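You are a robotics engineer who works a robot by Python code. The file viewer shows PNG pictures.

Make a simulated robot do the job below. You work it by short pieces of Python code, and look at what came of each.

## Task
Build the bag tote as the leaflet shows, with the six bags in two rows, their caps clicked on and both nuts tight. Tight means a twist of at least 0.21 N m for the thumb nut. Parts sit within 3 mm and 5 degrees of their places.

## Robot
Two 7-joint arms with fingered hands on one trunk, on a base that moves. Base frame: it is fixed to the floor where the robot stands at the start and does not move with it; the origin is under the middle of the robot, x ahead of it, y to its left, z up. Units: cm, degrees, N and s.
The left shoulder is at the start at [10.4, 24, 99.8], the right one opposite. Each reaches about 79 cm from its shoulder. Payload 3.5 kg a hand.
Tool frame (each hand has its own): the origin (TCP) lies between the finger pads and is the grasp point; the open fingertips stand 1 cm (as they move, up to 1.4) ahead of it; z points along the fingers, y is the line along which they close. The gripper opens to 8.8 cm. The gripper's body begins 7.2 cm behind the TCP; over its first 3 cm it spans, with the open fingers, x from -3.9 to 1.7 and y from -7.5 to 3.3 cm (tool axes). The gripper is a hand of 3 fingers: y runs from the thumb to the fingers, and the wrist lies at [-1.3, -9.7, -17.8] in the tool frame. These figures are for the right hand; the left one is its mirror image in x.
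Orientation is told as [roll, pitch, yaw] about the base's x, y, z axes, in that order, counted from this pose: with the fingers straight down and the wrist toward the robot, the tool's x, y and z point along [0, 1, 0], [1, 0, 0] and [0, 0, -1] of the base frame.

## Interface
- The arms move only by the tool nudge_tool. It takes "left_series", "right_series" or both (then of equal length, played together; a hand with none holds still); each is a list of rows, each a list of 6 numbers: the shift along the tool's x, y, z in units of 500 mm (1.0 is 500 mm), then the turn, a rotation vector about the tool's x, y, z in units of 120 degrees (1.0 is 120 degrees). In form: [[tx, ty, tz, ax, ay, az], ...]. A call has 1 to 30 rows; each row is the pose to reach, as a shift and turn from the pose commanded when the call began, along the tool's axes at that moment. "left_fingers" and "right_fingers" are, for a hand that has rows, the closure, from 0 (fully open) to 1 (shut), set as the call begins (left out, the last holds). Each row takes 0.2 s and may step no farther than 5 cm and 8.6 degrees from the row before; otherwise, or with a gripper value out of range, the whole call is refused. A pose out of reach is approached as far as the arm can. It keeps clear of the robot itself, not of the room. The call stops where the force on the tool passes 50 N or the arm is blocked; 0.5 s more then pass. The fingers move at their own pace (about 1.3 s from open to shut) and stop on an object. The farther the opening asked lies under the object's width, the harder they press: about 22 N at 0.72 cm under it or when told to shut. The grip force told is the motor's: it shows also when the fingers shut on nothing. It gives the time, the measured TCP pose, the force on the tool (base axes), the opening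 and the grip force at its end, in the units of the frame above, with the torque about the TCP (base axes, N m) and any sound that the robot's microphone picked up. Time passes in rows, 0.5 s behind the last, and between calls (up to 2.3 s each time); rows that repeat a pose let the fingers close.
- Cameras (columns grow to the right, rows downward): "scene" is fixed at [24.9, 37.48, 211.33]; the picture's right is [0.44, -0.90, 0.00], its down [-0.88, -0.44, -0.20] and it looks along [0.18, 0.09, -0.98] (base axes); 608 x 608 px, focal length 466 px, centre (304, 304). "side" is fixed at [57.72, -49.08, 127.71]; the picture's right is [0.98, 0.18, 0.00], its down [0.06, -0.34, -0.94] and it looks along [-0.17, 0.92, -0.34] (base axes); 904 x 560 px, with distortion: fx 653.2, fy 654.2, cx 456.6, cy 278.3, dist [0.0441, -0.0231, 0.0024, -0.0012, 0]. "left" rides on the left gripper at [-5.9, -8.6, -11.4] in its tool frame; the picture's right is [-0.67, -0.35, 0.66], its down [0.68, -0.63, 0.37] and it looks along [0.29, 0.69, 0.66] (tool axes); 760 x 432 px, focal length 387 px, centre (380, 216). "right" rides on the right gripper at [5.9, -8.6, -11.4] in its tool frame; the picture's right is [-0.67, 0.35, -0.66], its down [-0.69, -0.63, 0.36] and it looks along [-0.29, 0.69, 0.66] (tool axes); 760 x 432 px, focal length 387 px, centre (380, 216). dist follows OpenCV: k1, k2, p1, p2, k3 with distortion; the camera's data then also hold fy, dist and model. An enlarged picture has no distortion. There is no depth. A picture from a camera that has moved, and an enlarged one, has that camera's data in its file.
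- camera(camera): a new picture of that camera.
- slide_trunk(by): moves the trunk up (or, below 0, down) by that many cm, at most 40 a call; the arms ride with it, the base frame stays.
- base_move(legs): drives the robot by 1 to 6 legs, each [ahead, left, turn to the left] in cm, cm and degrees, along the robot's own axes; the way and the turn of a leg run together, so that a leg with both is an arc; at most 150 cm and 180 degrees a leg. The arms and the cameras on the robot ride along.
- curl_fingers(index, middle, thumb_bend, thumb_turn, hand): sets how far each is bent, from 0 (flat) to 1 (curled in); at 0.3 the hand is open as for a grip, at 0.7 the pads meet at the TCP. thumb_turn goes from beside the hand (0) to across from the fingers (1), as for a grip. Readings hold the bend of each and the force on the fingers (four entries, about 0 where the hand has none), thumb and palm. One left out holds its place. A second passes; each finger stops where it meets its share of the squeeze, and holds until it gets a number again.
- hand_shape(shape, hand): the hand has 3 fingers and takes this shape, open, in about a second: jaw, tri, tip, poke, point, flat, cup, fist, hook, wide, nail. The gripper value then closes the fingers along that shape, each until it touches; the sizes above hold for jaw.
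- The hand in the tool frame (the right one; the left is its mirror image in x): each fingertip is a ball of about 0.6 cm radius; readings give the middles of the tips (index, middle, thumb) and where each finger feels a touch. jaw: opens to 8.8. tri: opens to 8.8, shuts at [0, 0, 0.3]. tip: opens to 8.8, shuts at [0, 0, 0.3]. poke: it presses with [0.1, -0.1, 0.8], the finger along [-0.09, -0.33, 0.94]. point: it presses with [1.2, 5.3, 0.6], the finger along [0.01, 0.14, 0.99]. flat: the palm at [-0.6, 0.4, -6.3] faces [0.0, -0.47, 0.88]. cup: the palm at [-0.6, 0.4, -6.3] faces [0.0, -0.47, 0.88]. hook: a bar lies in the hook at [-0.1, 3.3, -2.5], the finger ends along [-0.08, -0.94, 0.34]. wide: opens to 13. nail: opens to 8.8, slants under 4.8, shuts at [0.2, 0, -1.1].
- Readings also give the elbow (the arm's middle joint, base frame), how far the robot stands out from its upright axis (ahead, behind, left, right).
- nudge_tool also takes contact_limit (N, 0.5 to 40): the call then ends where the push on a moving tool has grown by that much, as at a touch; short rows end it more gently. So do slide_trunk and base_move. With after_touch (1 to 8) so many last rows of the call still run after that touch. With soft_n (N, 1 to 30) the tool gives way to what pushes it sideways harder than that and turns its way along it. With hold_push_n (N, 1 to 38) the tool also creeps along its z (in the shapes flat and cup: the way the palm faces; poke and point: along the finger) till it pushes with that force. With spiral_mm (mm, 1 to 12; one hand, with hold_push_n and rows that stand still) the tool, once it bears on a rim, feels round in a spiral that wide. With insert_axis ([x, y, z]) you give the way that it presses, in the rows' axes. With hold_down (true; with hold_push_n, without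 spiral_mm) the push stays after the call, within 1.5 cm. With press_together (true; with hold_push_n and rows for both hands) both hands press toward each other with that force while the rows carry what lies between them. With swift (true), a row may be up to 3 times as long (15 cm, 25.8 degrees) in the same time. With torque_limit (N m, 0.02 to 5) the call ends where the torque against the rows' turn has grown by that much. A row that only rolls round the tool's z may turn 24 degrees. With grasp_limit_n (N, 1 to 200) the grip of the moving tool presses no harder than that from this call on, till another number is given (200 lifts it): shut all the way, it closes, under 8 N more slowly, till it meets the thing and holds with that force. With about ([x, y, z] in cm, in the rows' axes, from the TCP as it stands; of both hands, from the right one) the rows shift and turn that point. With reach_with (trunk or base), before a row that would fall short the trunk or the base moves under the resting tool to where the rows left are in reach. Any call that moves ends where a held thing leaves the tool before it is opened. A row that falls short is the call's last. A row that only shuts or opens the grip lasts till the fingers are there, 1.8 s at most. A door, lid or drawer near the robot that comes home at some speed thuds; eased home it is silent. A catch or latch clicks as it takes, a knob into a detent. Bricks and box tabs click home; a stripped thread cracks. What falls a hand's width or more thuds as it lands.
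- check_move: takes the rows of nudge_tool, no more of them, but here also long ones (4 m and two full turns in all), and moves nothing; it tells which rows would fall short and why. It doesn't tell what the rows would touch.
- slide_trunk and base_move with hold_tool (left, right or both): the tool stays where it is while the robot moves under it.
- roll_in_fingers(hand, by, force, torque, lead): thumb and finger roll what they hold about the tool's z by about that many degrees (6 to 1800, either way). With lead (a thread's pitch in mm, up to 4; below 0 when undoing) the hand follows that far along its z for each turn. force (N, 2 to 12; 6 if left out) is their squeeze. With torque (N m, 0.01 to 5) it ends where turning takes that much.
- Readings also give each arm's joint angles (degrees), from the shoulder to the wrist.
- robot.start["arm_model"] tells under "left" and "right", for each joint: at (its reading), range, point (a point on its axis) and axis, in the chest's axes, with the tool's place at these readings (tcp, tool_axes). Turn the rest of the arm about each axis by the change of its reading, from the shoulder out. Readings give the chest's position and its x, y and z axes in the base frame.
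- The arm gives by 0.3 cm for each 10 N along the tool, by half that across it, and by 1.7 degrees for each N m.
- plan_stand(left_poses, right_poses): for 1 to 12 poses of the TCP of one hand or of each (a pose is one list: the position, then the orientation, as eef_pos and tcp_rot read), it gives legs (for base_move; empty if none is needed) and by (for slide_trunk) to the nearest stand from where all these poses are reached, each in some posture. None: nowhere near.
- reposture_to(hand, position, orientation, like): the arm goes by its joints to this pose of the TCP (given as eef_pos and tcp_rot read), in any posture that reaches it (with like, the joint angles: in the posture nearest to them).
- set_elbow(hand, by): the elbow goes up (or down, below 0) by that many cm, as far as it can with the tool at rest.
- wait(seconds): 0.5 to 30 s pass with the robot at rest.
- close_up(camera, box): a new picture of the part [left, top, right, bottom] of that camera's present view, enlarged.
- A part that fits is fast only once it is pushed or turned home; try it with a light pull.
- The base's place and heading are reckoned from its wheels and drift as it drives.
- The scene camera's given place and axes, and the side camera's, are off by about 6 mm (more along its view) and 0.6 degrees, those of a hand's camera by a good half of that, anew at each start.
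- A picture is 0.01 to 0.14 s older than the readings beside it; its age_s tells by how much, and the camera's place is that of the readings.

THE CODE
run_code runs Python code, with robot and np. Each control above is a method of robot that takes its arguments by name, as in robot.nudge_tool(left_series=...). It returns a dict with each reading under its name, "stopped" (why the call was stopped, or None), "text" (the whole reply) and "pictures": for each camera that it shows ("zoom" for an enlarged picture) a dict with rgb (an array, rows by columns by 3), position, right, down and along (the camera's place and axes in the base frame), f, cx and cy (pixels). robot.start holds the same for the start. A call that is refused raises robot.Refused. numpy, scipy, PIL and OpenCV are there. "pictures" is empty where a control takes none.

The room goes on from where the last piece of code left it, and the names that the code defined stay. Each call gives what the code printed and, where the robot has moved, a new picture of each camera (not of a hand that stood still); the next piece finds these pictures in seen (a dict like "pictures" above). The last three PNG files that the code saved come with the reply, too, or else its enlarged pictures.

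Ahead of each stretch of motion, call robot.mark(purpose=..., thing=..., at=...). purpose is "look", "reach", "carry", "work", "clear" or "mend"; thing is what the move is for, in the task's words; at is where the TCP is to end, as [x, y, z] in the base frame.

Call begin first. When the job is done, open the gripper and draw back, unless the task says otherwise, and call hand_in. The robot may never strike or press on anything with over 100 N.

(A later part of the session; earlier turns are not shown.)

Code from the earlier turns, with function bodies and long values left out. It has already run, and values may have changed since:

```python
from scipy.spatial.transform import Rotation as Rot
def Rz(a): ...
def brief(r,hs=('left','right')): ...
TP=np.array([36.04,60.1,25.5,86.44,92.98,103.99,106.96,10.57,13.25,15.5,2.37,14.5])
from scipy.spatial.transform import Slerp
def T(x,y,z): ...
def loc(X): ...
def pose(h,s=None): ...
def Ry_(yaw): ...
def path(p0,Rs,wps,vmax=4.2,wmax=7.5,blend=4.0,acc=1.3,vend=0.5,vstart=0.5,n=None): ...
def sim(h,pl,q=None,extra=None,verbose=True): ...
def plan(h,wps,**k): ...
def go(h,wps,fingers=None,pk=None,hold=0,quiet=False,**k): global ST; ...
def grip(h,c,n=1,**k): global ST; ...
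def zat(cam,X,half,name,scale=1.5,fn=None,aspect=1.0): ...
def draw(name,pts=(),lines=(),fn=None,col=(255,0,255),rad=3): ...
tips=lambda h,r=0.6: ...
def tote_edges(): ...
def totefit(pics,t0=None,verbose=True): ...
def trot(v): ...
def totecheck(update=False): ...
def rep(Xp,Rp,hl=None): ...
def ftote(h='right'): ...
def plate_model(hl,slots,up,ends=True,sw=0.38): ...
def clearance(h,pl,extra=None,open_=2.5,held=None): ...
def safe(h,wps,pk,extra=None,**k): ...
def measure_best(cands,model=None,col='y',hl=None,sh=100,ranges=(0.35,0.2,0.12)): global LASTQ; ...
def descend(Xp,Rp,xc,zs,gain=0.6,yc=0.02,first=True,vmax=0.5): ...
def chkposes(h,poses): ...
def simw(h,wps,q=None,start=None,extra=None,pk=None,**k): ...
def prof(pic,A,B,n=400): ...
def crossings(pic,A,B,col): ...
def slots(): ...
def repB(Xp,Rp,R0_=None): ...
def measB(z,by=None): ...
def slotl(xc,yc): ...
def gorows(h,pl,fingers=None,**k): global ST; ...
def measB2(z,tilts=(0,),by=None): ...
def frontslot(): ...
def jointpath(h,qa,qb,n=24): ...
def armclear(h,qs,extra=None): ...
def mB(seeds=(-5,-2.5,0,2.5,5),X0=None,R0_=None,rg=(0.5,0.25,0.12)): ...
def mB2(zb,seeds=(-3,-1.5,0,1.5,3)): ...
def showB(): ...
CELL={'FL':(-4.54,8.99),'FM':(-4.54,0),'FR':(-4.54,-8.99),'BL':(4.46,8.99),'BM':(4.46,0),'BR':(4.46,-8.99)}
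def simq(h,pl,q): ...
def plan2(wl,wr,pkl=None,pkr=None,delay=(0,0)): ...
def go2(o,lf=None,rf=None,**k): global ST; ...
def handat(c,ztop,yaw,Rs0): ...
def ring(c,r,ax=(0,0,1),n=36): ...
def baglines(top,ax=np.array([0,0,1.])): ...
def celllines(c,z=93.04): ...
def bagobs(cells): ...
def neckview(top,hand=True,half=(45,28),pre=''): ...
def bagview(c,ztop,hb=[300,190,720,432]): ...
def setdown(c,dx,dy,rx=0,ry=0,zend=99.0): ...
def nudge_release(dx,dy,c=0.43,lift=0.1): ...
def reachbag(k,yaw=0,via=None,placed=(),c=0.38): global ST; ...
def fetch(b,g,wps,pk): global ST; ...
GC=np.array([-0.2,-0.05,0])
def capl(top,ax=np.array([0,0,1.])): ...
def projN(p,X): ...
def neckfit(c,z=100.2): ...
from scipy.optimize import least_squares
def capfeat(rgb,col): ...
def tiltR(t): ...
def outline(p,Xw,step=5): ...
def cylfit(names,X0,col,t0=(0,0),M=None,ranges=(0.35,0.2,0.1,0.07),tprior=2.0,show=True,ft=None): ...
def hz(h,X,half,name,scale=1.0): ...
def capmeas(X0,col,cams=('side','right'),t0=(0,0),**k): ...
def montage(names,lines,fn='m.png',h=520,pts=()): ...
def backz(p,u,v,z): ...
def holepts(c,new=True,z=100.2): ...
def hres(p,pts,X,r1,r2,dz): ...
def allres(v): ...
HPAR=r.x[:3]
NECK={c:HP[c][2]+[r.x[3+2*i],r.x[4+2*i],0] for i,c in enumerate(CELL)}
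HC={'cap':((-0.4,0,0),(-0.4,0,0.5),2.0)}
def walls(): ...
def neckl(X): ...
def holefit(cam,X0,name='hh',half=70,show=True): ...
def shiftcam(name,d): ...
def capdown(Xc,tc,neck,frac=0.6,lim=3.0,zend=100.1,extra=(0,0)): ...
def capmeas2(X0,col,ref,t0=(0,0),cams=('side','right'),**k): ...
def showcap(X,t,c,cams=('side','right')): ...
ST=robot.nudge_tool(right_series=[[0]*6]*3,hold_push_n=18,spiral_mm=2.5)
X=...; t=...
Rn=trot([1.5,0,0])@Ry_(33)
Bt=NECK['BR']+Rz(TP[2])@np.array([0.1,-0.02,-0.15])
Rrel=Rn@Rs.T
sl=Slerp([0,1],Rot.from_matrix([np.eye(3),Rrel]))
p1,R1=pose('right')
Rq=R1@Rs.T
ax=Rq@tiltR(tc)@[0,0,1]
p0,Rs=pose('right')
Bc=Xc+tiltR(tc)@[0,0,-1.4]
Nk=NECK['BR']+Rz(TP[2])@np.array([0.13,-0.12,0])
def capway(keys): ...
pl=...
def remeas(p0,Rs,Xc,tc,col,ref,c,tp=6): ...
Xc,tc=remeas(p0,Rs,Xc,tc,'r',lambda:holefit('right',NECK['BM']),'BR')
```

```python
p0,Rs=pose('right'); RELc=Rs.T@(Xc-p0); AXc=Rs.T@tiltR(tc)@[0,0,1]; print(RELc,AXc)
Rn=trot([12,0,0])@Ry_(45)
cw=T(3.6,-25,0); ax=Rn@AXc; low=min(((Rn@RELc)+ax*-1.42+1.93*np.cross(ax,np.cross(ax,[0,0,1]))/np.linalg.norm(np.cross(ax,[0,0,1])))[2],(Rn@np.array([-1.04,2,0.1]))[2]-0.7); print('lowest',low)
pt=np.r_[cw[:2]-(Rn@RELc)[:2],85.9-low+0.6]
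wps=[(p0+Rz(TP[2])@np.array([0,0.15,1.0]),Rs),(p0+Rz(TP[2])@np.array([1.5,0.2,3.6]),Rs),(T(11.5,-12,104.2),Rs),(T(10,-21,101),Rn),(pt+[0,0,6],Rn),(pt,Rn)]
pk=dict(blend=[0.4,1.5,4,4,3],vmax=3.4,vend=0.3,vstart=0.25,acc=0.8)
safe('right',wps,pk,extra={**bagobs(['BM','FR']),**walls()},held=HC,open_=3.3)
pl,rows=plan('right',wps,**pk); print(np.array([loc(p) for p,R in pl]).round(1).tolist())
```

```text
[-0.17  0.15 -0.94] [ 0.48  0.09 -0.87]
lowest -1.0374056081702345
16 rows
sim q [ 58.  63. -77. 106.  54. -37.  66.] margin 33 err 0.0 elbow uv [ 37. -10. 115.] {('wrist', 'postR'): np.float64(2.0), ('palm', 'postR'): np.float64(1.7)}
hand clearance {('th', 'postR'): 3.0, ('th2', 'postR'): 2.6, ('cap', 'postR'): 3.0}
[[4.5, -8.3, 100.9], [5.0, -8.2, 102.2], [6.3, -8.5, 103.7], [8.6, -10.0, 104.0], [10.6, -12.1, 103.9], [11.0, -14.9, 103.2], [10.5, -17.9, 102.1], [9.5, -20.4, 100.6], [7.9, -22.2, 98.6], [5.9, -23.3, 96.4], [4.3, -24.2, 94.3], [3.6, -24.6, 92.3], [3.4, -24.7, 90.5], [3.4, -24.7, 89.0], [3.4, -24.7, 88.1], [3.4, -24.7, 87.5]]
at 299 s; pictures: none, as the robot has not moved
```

```python
import inspect
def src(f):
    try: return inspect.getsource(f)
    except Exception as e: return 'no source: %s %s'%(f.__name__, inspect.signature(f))
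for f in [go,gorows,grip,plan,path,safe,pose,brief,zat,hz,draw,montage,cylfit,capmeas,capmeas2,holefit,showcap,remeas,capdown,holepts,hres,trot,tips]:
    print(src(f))
print(wps,pk,pt,Rn)
print(pose('right'))
print({k:v for k,v in ST.items() if k not in('pictures','text')} if isinstance(ST,dict) else ST)
```

```text
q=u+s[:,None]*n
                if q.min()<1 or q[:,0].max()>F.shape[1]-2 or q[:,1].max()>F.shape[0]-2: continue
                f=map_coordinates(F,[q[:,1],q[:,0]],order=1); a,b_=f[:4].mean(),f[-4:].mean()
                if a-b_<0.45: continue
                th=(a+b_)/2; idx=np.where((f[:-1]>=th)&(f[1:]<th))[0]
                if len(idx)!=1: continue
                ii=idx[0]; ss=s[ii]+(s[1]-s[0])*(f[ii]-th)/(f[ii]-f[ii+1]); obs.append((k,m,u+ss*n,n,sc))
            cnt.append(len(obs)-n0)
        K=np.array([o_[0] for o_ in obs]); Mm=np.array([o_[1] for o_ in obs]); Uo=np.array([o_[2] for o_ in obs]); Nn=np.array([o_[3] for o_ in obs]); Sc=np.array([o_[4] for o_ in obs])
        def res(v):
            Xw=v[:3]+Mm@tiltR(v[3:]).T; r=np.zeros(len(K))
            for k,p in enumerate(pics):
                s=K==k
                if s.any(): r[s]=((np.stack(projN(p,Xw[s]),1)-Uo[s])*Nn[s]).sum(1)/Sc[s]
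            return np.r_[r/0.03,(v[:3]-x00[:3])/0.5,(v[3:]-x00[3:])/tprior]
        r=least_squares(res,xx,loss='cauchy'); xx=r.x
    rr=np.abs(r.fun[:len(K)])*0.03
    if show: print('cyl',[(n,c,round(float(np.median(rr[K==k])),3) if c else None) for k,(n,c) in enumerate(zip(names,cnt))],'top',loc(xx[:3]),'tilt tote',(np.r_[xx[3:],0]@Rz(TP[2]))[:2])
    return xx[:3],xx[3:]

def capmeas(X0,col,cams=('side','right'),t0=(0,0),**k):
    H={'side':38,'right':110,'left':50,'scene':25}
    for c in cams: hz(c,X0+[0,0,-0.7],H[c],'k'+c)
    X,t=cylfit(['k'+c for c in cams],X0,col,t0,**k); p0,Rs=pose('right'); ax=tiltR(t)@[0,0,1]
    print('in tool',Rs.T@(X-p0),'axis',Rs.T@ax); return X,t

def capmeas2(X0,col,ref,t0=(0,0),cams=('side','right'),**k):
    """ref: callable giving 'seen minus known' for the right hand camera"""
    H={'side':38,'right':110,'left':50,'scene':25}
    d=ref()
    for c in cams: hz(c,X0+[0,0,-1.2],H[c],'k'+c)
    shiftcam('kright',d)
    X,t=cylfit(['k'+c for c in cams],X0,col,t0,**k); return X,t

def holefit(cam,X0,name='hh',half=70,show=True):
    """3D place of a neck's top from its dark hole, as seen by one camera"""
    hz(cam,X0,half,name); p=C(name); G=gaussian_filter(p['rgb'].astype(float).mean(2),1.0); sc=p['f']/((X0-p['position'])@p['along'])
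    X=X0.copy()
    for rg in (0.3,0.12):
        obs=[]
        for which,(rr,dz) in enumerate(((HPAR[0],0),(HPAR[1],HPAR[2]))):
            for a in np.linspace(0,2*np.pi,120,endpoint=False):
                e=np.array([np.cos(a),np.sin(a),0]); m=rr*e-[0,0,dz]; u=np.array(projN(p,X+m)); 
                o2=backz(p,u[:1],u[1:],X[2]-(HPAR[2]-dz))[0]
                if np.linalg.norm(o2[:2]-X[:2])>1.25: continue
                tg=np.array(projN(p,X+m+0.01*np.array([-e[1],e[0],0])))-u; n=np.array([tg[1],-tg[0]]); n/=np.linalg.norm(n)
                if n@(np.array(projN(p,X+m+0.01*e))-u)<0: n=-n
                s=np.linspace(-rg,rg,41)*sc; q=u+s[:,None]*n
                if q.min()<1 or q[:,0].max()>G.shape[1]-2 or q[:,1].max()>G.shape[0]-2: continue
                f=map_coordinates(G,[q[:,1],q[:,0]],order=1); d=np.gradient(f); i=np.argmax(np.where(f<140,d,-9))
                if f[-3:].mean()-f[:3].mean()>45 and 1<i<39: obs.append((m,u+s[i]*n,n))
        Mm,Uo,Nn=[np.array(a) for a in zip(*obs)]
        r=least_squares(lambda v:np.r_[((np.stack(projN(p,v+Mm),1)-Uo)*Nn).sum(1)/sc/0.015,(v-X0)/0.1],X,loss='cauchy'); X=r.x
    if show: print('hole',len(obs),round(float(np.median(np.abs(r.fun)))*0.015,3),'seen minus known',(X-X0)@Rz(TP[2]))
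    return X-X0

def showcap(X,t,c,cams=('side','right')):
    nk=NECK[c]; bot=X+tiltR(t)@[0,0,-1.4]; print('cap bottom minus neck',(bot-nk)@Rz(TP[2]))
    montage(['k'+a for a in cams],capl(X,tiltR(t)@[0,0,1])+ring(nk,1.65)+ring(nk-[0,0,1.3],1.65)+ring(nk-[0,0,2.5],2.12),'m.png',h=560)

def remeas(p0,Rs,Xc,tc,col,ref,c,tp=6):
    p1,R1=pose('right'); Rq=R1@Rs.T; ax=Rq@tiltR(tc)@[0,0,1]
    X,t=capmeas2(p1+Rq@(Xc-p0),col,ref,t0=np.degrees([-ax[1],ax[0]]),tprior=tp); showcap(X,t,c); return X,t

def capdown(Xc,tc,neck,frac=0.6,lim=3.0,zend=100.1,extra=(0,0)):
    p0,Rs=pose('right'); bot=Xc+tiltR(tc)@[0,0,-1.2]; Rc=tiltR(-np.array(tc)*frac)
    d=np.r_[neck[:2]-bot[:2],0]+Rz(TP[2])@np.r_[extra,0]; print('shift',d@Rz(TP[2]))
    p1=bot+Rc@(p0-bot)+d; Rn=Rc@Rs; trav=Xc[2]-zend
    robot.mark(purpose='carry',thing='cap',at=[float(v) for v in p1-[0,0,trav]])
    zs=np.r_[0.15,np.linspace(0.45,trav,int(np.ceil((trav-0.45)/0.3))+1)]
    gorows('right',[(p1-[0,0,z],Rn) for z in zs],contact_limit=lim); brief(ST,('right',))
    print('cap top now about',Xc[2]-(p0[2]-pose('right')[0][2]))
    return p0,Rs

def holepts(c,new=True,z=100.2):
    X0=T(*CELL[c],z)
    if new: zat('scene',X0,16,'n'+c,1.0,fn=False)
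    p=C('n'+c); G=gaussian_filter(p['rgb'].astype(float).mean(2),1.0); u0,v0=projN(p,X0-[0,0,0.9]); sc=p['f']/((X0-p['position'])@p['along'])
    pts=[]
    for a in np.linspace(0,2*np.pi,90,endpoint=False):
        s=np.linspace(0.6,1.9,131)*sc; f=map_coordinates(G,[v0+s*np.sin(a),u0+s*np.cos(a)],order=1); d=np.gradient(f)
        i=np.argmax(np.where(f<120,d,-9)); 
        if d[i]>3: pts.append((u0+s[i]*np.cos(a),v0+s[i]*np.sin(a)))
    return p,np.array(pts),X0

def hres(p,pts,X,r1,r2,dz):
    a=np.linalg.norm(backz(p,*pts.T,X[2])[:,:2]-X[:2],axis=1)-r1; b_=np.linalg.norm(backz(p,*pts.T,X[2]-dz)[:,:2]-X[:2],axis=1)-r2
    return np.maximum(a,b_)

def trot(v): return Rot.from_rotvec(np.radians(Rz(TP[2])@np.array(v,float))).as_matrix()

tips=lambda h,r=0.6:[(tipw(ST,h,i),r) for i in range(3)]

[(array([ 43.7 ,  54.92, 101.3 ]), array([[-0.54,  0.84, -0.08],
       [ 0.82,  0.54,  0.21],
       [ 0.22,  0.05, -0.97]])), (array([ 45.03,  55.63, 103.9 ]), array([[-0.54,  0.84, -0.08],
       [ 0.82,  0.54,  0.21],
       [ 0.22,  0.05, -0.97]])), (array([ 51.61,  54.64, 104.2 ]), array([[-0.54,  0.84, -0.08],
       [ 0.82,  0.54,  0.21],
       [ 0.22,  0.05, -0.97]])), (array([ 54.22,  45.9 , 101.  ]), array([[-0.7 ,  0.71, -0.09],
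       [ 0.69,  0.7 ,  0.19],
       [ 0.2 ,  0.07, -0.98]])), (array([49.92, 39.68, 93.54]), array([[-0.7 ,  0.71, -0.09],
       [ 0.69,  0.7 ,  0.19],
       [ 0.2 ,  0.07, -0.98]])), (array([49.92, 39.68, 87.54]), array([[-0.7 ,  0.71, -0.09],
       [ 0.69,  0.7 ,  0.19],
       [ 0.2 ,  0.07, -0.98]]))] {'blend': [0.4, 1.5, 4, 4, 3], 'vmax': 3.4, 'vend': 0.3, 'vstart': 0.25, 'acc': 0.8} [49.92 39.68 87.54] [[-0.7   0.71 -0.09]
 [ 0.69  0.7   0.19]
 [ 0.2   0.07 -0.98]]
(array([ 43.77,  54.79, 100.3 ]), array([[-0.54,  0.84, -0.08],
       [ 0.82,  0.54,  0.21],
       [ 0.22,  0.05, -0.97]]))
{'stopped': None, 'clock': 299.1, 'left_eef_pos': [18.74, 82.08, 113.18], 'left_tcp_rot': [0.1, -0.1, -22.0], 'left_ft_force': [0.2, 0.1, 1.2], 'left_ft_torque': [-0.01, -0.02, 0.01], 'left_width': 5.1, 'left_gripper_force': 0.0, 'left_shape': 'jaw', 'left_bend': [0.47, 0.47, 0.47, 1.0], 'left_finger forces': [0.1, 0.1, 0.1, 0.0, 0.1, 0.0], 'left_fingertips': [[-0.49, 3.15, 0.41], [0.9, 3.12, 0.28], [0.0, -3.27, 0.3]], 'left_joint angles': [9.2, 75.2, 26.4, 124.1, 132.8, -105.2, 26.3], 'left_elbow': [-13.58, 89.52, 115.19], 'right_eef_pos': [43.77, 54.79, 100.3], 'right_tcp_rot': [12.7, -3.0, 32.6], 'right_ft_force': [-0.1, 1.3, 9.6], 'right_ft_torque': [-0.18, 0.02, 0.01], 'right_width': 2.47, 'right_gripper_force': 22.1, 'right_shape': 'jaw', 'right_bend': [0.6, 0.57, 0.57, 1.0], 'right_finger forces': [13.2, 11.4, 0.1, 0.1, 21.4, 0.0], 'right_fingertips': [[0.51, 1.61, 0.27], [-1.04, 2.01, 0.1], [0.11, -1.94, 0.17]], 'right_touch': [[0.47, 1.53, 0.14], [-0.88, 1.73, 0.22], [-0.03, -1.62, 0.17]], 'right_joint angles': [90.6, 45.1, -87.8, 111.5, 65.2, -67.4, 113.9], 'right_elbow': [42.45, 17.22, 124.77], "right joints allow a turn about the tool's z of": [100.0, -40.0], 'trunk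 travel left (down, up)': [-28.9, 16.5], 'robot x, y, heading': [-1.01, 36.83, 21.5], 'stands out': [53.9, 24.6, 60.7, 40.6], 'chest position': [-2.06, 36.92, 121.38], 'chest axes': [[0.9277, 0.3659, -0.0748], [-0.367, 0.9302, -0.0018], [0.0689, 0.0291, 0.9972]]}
at 299 s; pictures: none, as the robot has not moved
```

```python
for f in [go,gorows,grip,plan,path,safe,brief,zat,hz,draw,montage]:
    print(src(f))
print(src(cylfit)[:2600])
hz('side',NECK['BR'],38,'kside'); hz('right',NECK['BR'],110,'kright')
montage(['kside','kright'],[],'m.png',h=560)
```

```text
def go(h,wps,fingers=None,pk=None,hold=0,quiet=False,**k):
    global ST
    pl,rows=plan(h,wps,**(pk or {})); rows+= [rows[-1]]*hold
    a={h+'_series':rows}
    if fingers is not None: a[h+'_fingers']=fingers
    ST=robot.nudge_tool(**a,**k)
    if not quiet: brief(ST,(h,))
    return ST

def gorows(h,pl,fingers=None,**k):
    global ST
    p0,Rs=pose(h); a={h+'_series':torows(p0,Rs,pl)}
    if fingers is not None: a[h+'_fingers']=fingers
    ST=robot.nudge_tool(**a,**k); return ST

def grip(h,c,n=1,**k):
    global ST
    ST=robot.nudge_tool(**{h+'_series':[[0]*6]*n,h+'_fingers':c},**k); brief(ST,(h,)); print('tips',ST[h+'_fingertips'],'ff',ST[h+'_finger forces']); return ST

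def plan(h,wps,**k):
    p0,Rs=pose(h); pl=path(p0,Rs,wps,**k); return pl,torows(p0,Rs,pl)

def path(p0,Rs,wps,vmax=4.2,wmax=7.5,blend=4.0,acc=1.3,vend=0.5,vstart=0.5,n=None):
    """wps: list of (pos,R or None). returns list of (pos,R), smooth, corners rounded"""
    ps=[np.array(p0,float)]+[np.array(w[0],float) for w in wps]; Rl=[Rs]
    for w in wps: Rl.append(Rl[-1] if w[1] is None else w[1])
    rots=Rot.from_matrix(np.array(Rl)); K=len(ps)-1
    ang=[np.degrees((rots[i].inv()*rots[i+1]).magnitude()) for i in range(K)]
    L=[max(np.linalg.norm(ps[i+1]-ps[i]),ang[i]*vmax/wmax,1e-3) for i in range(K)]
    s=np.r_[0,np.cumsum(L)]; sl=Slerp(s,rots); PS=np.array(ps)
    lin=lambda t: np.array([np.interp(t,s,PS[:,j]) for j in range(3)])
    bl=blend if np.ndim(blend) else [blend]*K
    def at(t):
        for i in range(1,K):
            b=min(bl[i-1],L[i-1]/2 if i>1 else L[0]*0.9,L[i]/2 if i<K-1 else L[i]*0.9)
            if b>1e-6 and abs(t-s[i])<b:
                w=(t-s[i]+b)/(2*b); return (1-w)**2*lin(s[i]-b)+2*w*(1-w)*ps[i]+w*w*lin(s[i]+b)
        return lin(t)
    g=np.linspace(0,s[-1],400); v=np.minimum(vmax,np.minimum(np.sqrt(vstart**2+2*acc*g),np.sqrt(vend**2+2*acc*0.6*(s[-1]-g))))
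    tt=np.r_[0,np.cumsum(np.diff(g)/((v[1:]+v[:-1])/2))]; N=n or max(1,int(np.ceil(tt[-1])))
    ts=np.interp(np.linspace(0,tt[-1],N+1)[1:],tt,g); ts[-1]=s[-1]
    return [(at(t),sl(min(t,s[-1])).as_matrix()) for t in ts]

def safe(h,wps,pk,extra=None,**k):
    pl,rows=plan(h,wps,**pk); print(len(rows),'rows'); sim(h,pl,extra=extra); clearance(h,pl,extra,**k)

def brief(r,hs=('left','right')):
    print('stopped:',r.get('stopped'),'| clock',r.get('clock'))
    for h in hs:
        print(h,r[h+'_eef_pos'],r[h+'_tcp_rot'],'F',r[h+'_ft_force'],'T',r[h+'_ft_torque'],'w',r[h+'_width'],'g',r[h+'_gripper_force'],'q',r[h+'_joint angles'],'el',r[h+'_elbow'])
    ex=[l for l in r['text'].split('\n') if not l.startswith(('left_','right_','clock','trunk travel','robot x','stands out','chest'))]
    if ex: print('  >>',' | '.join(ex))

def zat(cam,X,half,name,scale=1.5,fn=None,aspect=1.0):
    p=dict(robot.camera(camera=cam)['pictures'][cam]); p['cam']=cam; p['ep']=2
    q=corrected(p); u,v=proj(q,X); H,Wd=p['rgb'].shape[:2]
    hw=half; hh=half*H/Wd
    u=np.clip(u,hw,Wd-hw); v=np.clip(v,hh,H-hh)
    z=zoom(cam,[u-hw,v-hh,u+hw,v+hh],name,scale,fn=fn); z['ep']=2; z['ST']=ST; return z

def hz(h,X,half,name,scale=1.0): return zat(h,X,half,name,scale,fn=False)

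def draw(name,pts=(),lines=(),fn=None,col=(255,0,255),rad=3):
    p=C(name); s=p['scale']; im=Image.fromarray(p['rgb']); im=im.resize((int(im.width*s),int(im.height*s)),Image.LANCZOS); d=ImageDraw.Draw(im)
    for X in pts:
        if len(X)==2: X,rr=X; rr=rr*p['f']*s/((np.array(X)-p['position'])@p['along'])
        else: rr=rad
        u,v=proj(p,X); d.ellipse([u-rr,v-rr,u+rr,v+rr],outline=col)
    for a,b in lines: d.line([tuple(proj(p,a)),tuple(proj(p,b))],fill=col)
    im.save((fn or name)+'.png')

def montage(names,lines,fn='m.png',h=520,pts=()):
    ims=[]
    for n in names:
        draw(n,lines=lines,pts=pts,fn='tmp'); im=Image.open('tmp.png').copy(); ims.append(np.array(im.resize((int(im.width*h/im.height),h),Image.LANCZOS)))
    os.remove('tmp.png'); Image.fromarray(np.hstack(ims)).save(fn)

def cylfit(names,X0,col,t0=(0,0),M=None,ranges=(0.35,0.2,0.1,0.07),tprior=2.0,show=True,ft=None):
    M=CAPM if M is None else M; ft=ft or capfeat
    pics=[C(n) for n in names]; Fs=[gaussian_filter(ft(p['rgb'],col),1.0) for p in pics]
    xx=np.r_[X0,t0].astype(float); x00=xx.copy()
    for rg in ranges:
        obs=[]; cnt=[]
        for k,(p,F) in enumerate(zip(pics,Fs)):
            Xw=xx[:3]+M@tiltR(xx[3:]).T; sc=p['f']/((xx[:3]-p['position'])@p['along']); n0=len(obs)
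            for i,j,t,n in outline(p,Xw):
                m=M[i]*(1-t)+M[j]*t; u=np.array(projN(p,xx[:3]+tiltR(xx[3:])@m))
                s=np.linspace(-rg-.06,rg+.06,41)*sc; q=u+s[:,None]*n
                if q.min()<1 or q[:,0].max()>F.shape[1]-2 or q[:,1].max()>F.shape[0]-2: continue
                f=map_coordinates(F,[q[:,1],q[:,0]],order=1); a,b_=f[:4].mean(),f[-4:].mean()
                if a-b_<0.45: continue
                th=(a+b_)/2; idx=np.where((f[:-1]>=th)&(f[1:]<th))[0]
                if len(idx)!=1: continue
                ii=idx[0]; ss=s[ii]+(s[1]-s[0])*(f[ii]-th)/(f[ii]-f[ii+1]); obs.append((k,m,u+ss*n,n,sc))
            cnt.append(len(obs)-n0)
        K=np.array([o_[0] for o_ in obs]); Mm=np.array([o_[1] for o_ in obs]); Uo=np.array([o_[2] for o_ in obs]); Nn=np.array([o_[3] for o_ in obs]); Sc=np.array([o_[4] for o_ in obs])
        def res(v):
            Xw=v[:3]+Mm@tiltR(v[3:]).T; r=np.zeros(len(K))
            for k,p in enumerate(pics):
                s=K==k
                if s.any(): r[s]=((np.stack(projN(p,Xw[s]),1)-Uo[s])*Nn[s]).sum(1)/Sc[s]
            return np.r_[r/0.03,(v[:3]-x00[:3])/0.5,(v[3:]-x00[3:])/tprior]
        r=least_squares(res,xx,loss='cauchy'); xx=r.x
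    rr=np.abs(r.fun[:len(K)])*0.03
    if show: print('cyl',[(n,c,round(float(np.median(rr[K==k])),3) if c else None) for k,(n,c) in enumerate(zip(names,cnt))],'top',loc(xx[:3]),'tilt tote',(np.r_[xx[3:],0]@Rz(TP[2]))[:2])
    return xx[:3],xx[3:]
at 299 s; pictures: m.png
```

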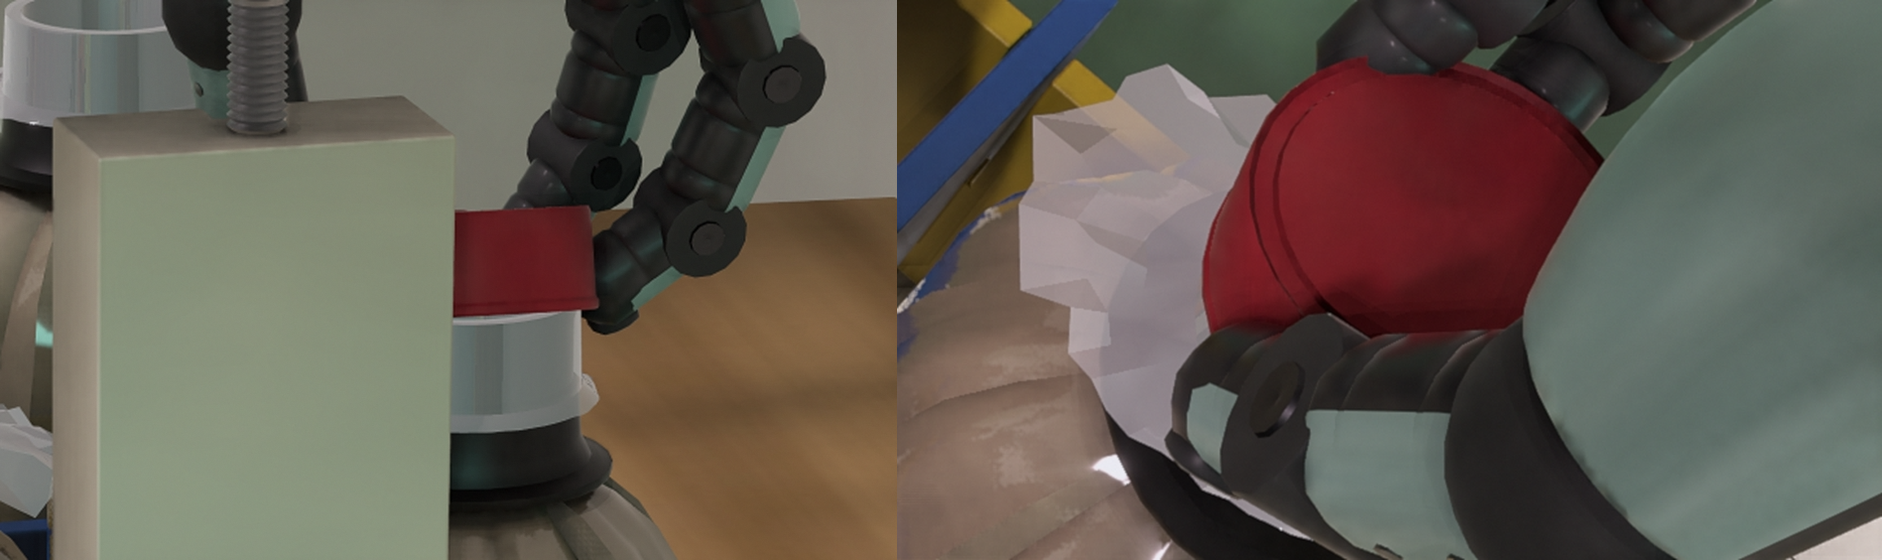

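```python
robot.mark(purpose='mend',thing='red cap',at=[float(v) for v in pt])
go('right',wps,pk=pk)
p0,Rs=pose('right')
hz('side',p0,45,'kside'); hz('right',p0,130,'kright'); hz('scene',p0,25,'kscene')
montage(['kside','kright'],[],'m.png',h=560)
```

```text
stopped: None | clock 303.2
right [50.24, 39.71, 87.17] [11.4, -3.8, 44.5] F [0.1, -0.6, 0.3] T [-0.02, 0.04, 0.01] w 2.42 g 22.2 q [62.5, 63.1, -83.8, 105.6, 49.3, -33.7, 72.0] el [38.97, 3.46, 116.65]
  >> right joints allow a turn about the tool's z of: [80.0, -20.0]
at 303 s; pictures: scene, right, side, m.png
```

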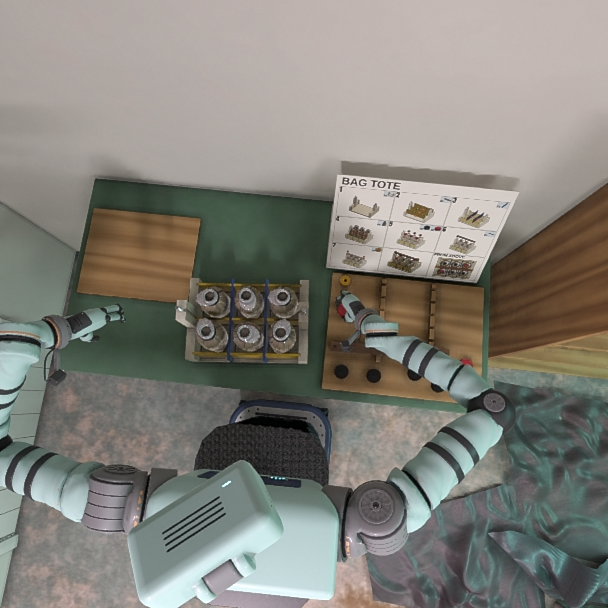

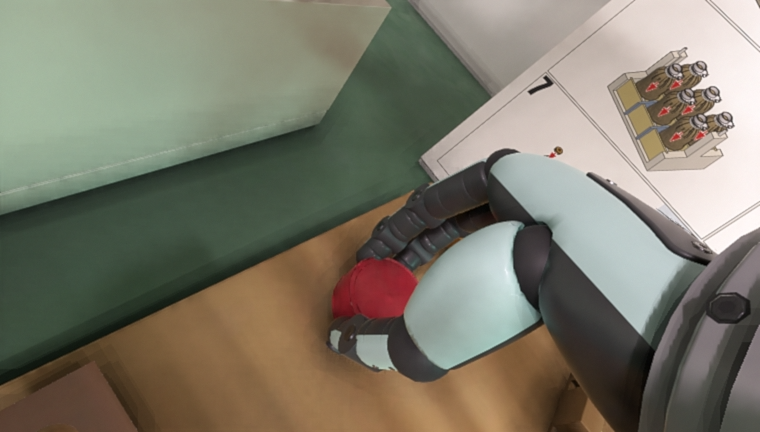

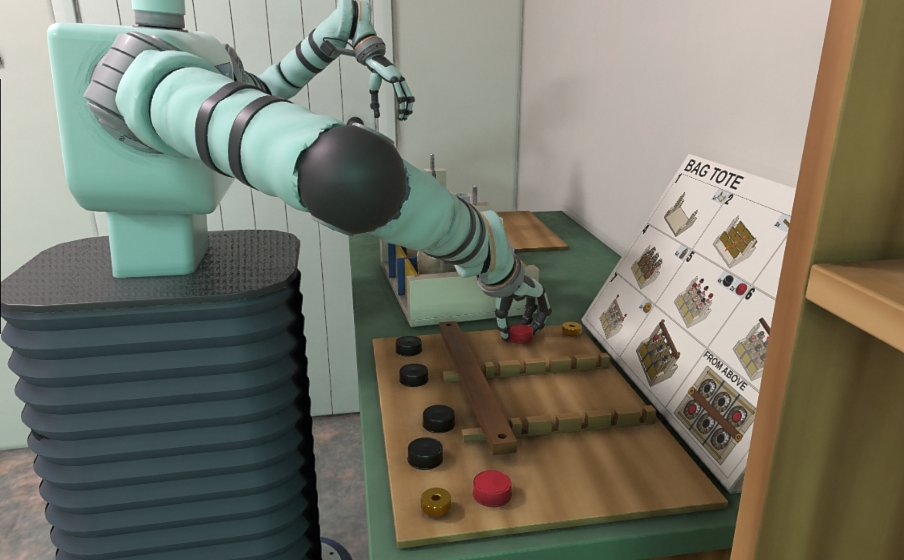

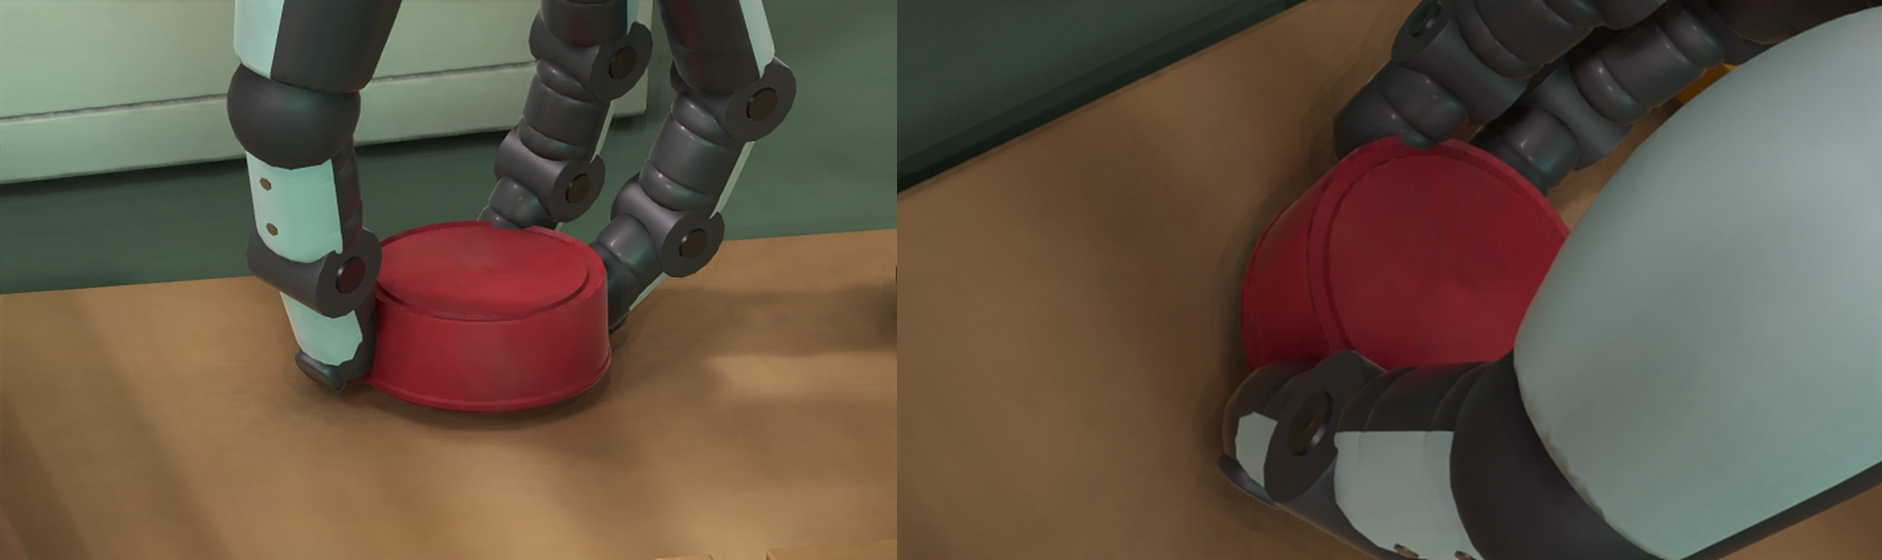

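```python
p0,Rs=pose('right')
print(ST['right_fingertips'],ST['right_touch'],ST['right_finger forces'])
Xc,tc=capmeas(p0+[0,0,0.3],'r',tprior=10,ranges=(0.5,0.35,0.2,0.1,0.07))
print(Xc,tc)
montage(['kside','kright'],capl(Xc,tiltR(tc)@[0,0,1]),'m.png',h=560)
for c in CELL:
    p,pts,X0=holepts(c)
    r=least_squares(lambda v:hres(p,pts,np.r_[v,NECK[c][2]],*HPAR)/0.03,NECK[c][:2],loss='cauchy')
    print(c,len(pts),'off',(loc(np.r_[r.x,100])[:2]-CELL[c]).round(2),'was',(loc(NECK[c])[:2]-CELL[c]).round(2),np.median(np.abs(r.fun))*0.03, NECK[c][2])
print(HPAR)
```

```text
[[0.63, 1.6, 0.26], [-0.98, 2.1, 0.31], [0.03, -1.97, 0.17]] [[0.41, 1.35, 0.36], [-0.97, 1.84, 0.37], [-0.11, -1.67, 0.18]] [9.9, 9.9, 0.0, 0.0, 19.4, 0.1]
cyl [('kside', 115, 0.008), ('kright', 69, 0.03)] top [  3.94 -25.32  87.61] tilt tote [-0.85 -2.39]
in tool [-0.47  0.09 -0.54] axis [ 0.22  0.03 -0.97]
[50.68 39.35 87.61] [ 0.29 -2.52]
FL 90 off [0.22 0.22] was [0.22 0.22] 0.0032093028845187055 100.19999999999999
FM 90 off [ 0.08 -0.16] was [ 0.08 -0.16] 0.0033566037596494125 100.19999999999999
FR 90 off [0.18 0.15] was [0.18 0.15] 0.0034202849799713775 100.19999999999999
BL 90 off [-0.08 -0.18] was [-0.08 -0.18] 0.0028542909123160376 100.19999999999999
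BM 90 off [ 0.28 -0.13] was [ 0.28 -0.13] 0.0038436940927238927 100.19999999999999
BR 90 off [ 0.16 -0.12] was [0.03 0.09] 0.0036843816709538624 100.19999999999999
[1.37 1.36 1.27]
at 303 s; pictures: m.png
```

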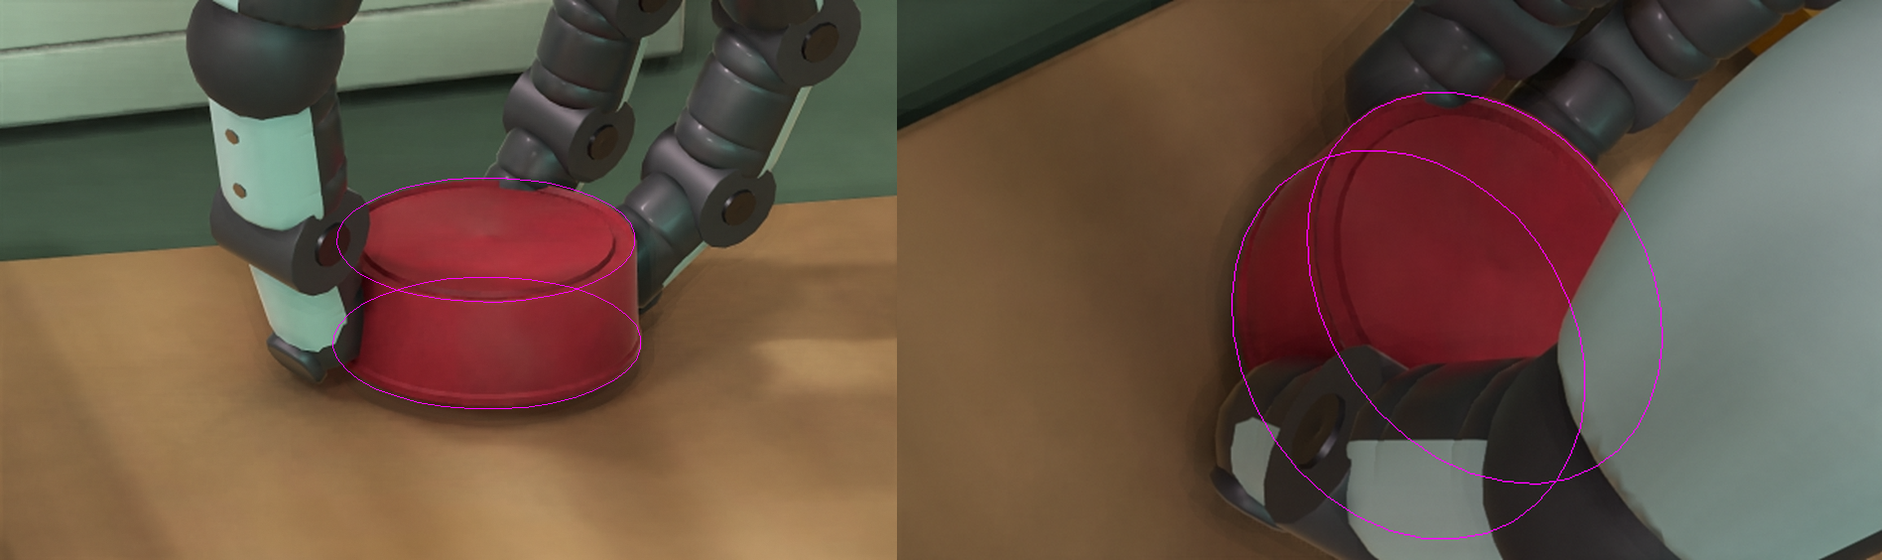

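```python
NECK['BR']=T(CELL['BR'][0]+0.16,CELL['BR'][1]-0.12,100.2)
p0,Rs=pose('right')
print([ (t[0]).round(2) for t in tips('right')], GC)
gorows('right',[(p0-[0,0,0.18],Rs)],contact_limit=3); brief(ST,('right',))
p0,Rs=pose('right')
Rn=Ry_(42)
pt=np.r_[Xc[:2],87.05]-Rn@np.array([-0.15,-0.05,0])
pl=[(p0,Rs),(p0,Rs)]+path(p0,Rs,[(pt,Rn)],vmax=1.0,wmax=5.0,n=3)
gorows('right',pl,fingers=0.42); brief(ST,('right',))
print(pt)
Xc,tc=capmeas(np.r_[Xc[:2],87.32],'r',tprior=1)
montage(['kside','kright'],capl(Xc,tiltR(tc)@[0,0,1]),'m.png',h=560)
```

```text
[array([50.92, 41.31, 87.15]), array([52.39, 40.56, 86.81]), array([48.8 , 38.38, 86.88])] [-0.2  -0.05  0.  ]
stopped: None | clock 303.6
right [50.11, 39.73, 87.07] [11.4, -3.8, 44.5] F [0.3, -0.7, 2.0] T [-0.05, 0.03, -0.01] w 2.42 g 21.7 q [62.4, 62.9, -83.7, 105.4, 49.1, -33.7, 72.0] el [38.65, 3.85, 116.35]
  >> right joints allow a turn about the tool's z of: [80.0, -20.0]
stopped: None | clock 306.0
right [50.6, 39.54, 87.03] [0.0, -0.4, 42.1] F [-0.2, 0.3, 0.8] T [0.0, 0.01, 0.02] w 5.14 g 0.2 q [66.8, 59.5, -86.1, 107.6, 49.6, -52.1, 80.9] el [39.74, 6.13, 117.12]
  >> right joints allow a turn about the tool's z of: [70.0, -20.0]
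[50.62 39.5  87.05]
cyl [('kside', 145, 0.015), ('kright', 106, 0.027)] top [  4.15 -25.26  87.34] tilt tote [ 0.16 -0.37]
in tool [-0.19  0.15 -0.31] axis [-0.  0. -1.]
at 306 s; pictures: scene, right, side, m.png
```

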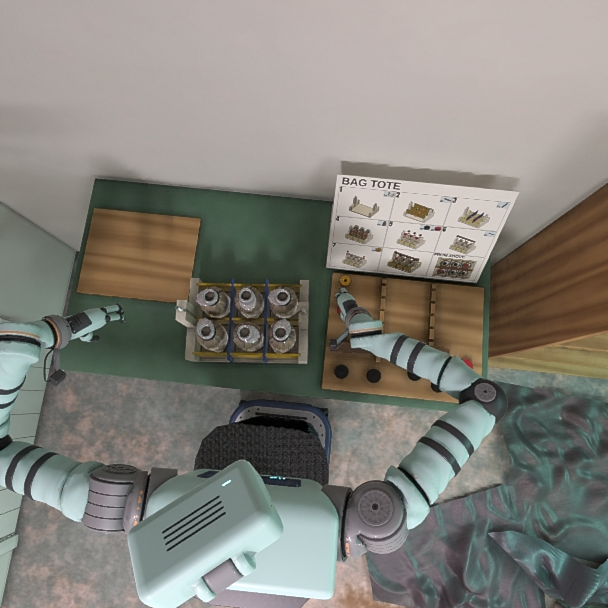

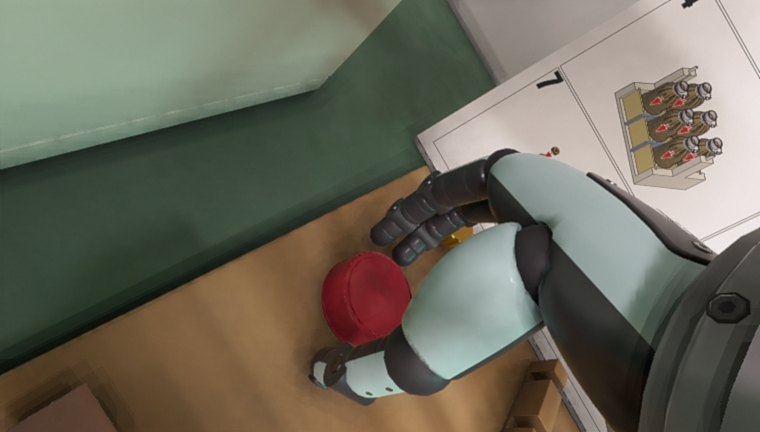

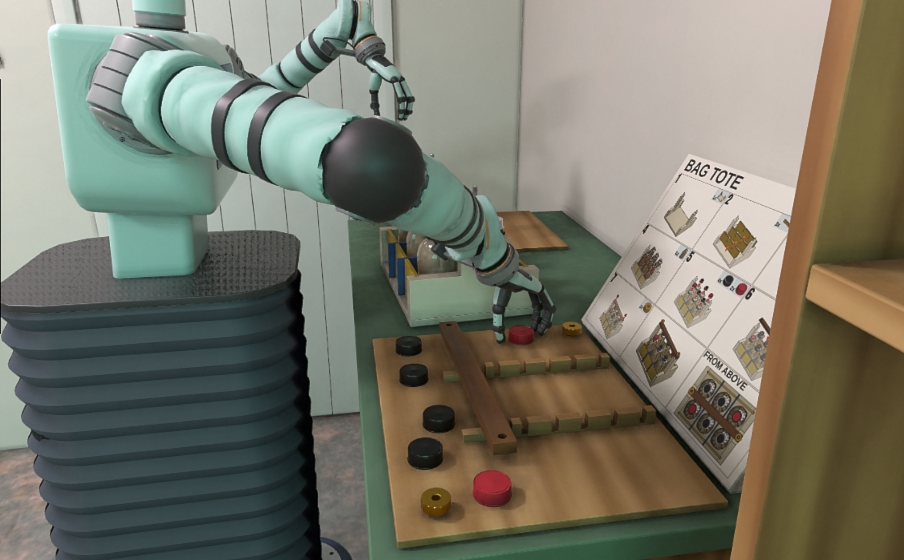

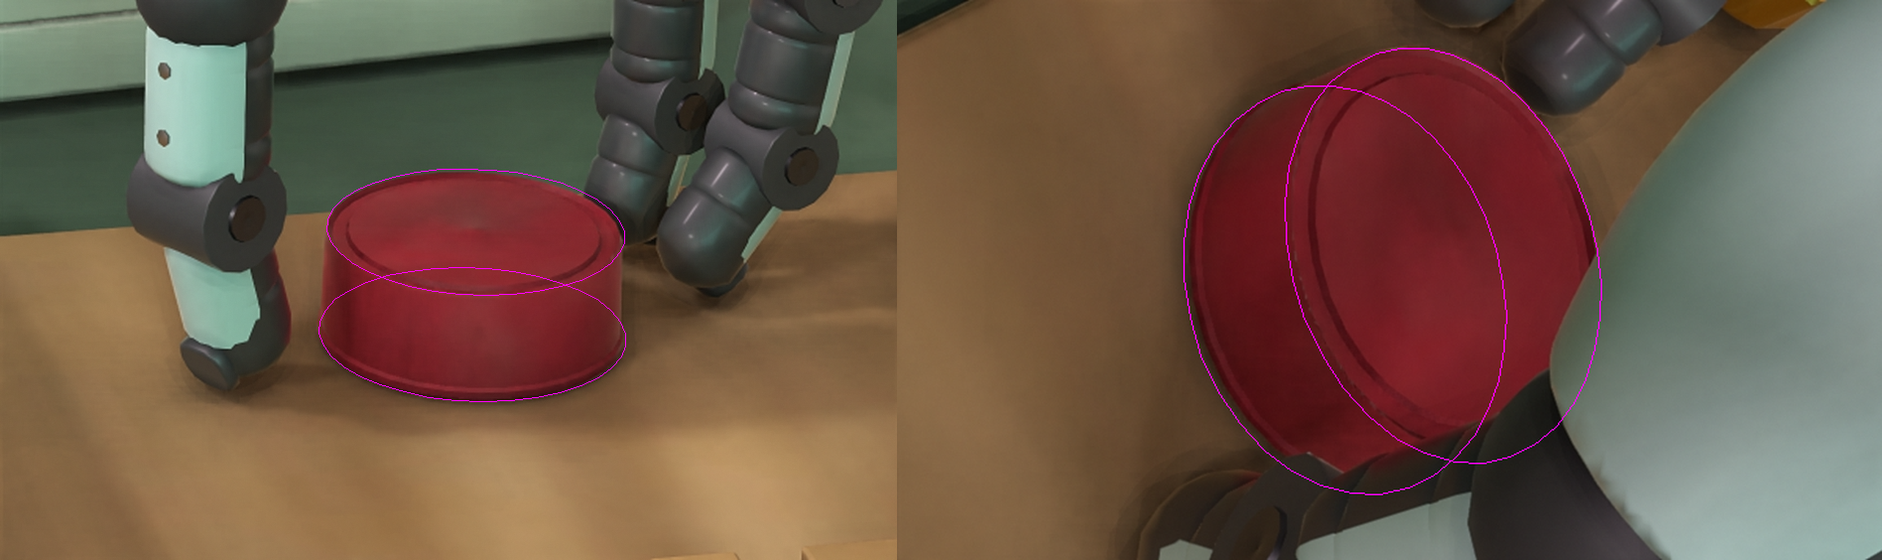

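```python
robot.mark(purpose='reach',thing='red cap',at=[float(v) for v in pose('right')[0]])
grip('right',0.62,grasp_limit_n=9)
grip('right',1.0,grasp_limit_n=9)
print(ST['right_touch'])
Xc,tc=capmeas(Xc,'r',tprior=2)
montage(['kside','kright'],capl(Xc,tiltR(tc)@[0,0,1]),'m.png',h=560)
```

```text
stopped: None | clock 307.5
right [50.6, 39.55, 87.03] [0.1, -0.4, 42.1] F [-0.2, -0.3, -0.2] T [-0.01, 0.0, 0.04] w 3.18 g 2.3 q [66.8, 59.5, -86.1, 107.6, 49.6, -52.1, 80.8] el [39.74, 6.13, 117.12]
  >> right joints allow a turn about the tool's z of: [70.0, -20.0]
tips [[0.52, 1.98, 0.25], [-0.91, 2.26, 0.33], [0.03, -2.17, 0.16]] ff [1.5, 1.1, 0.0, 0.1, 2.6, 0.0]
stopped: None | clock 308.2
right [50.59, 39.55, 87.04] [0.1, -0.4, 42.1] F [0.0, 0.8, -0.1] T [-0.02, -0.02, -0.01] w 2.89 g 8.9 q [66.8, 59.5, -86.1, 107.6, 49.6, -52.1, 80.9] el [39.74, 6.13, 117.12]
  >> right joints allow a turn about the tool's z of: [70.0, -20.0]
tips [[0.49, 1.98, 0.33], [-0.91, 2.26, 0.33], [-0.01, -2.11, 0.22]] ff [4.6, 3.2, 0.1, 0.0, 7.3, 0.1]
[[0.25, 1.68, 0.35], [-0.86, 1.8, 0.24], [-0.1, -1.78, 0.19]]
cyl [('kside', 110, 0.023), ('kright', 87, 0.013)] top [  4.21 -25.28  87.33] tilt tote [ 0.14 -0.4 ]
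in tool [-0.24  0.2  -0.29] axis [ 0. -0. -1.]
at 308 s; pictures: scene, right, side, m.png
```

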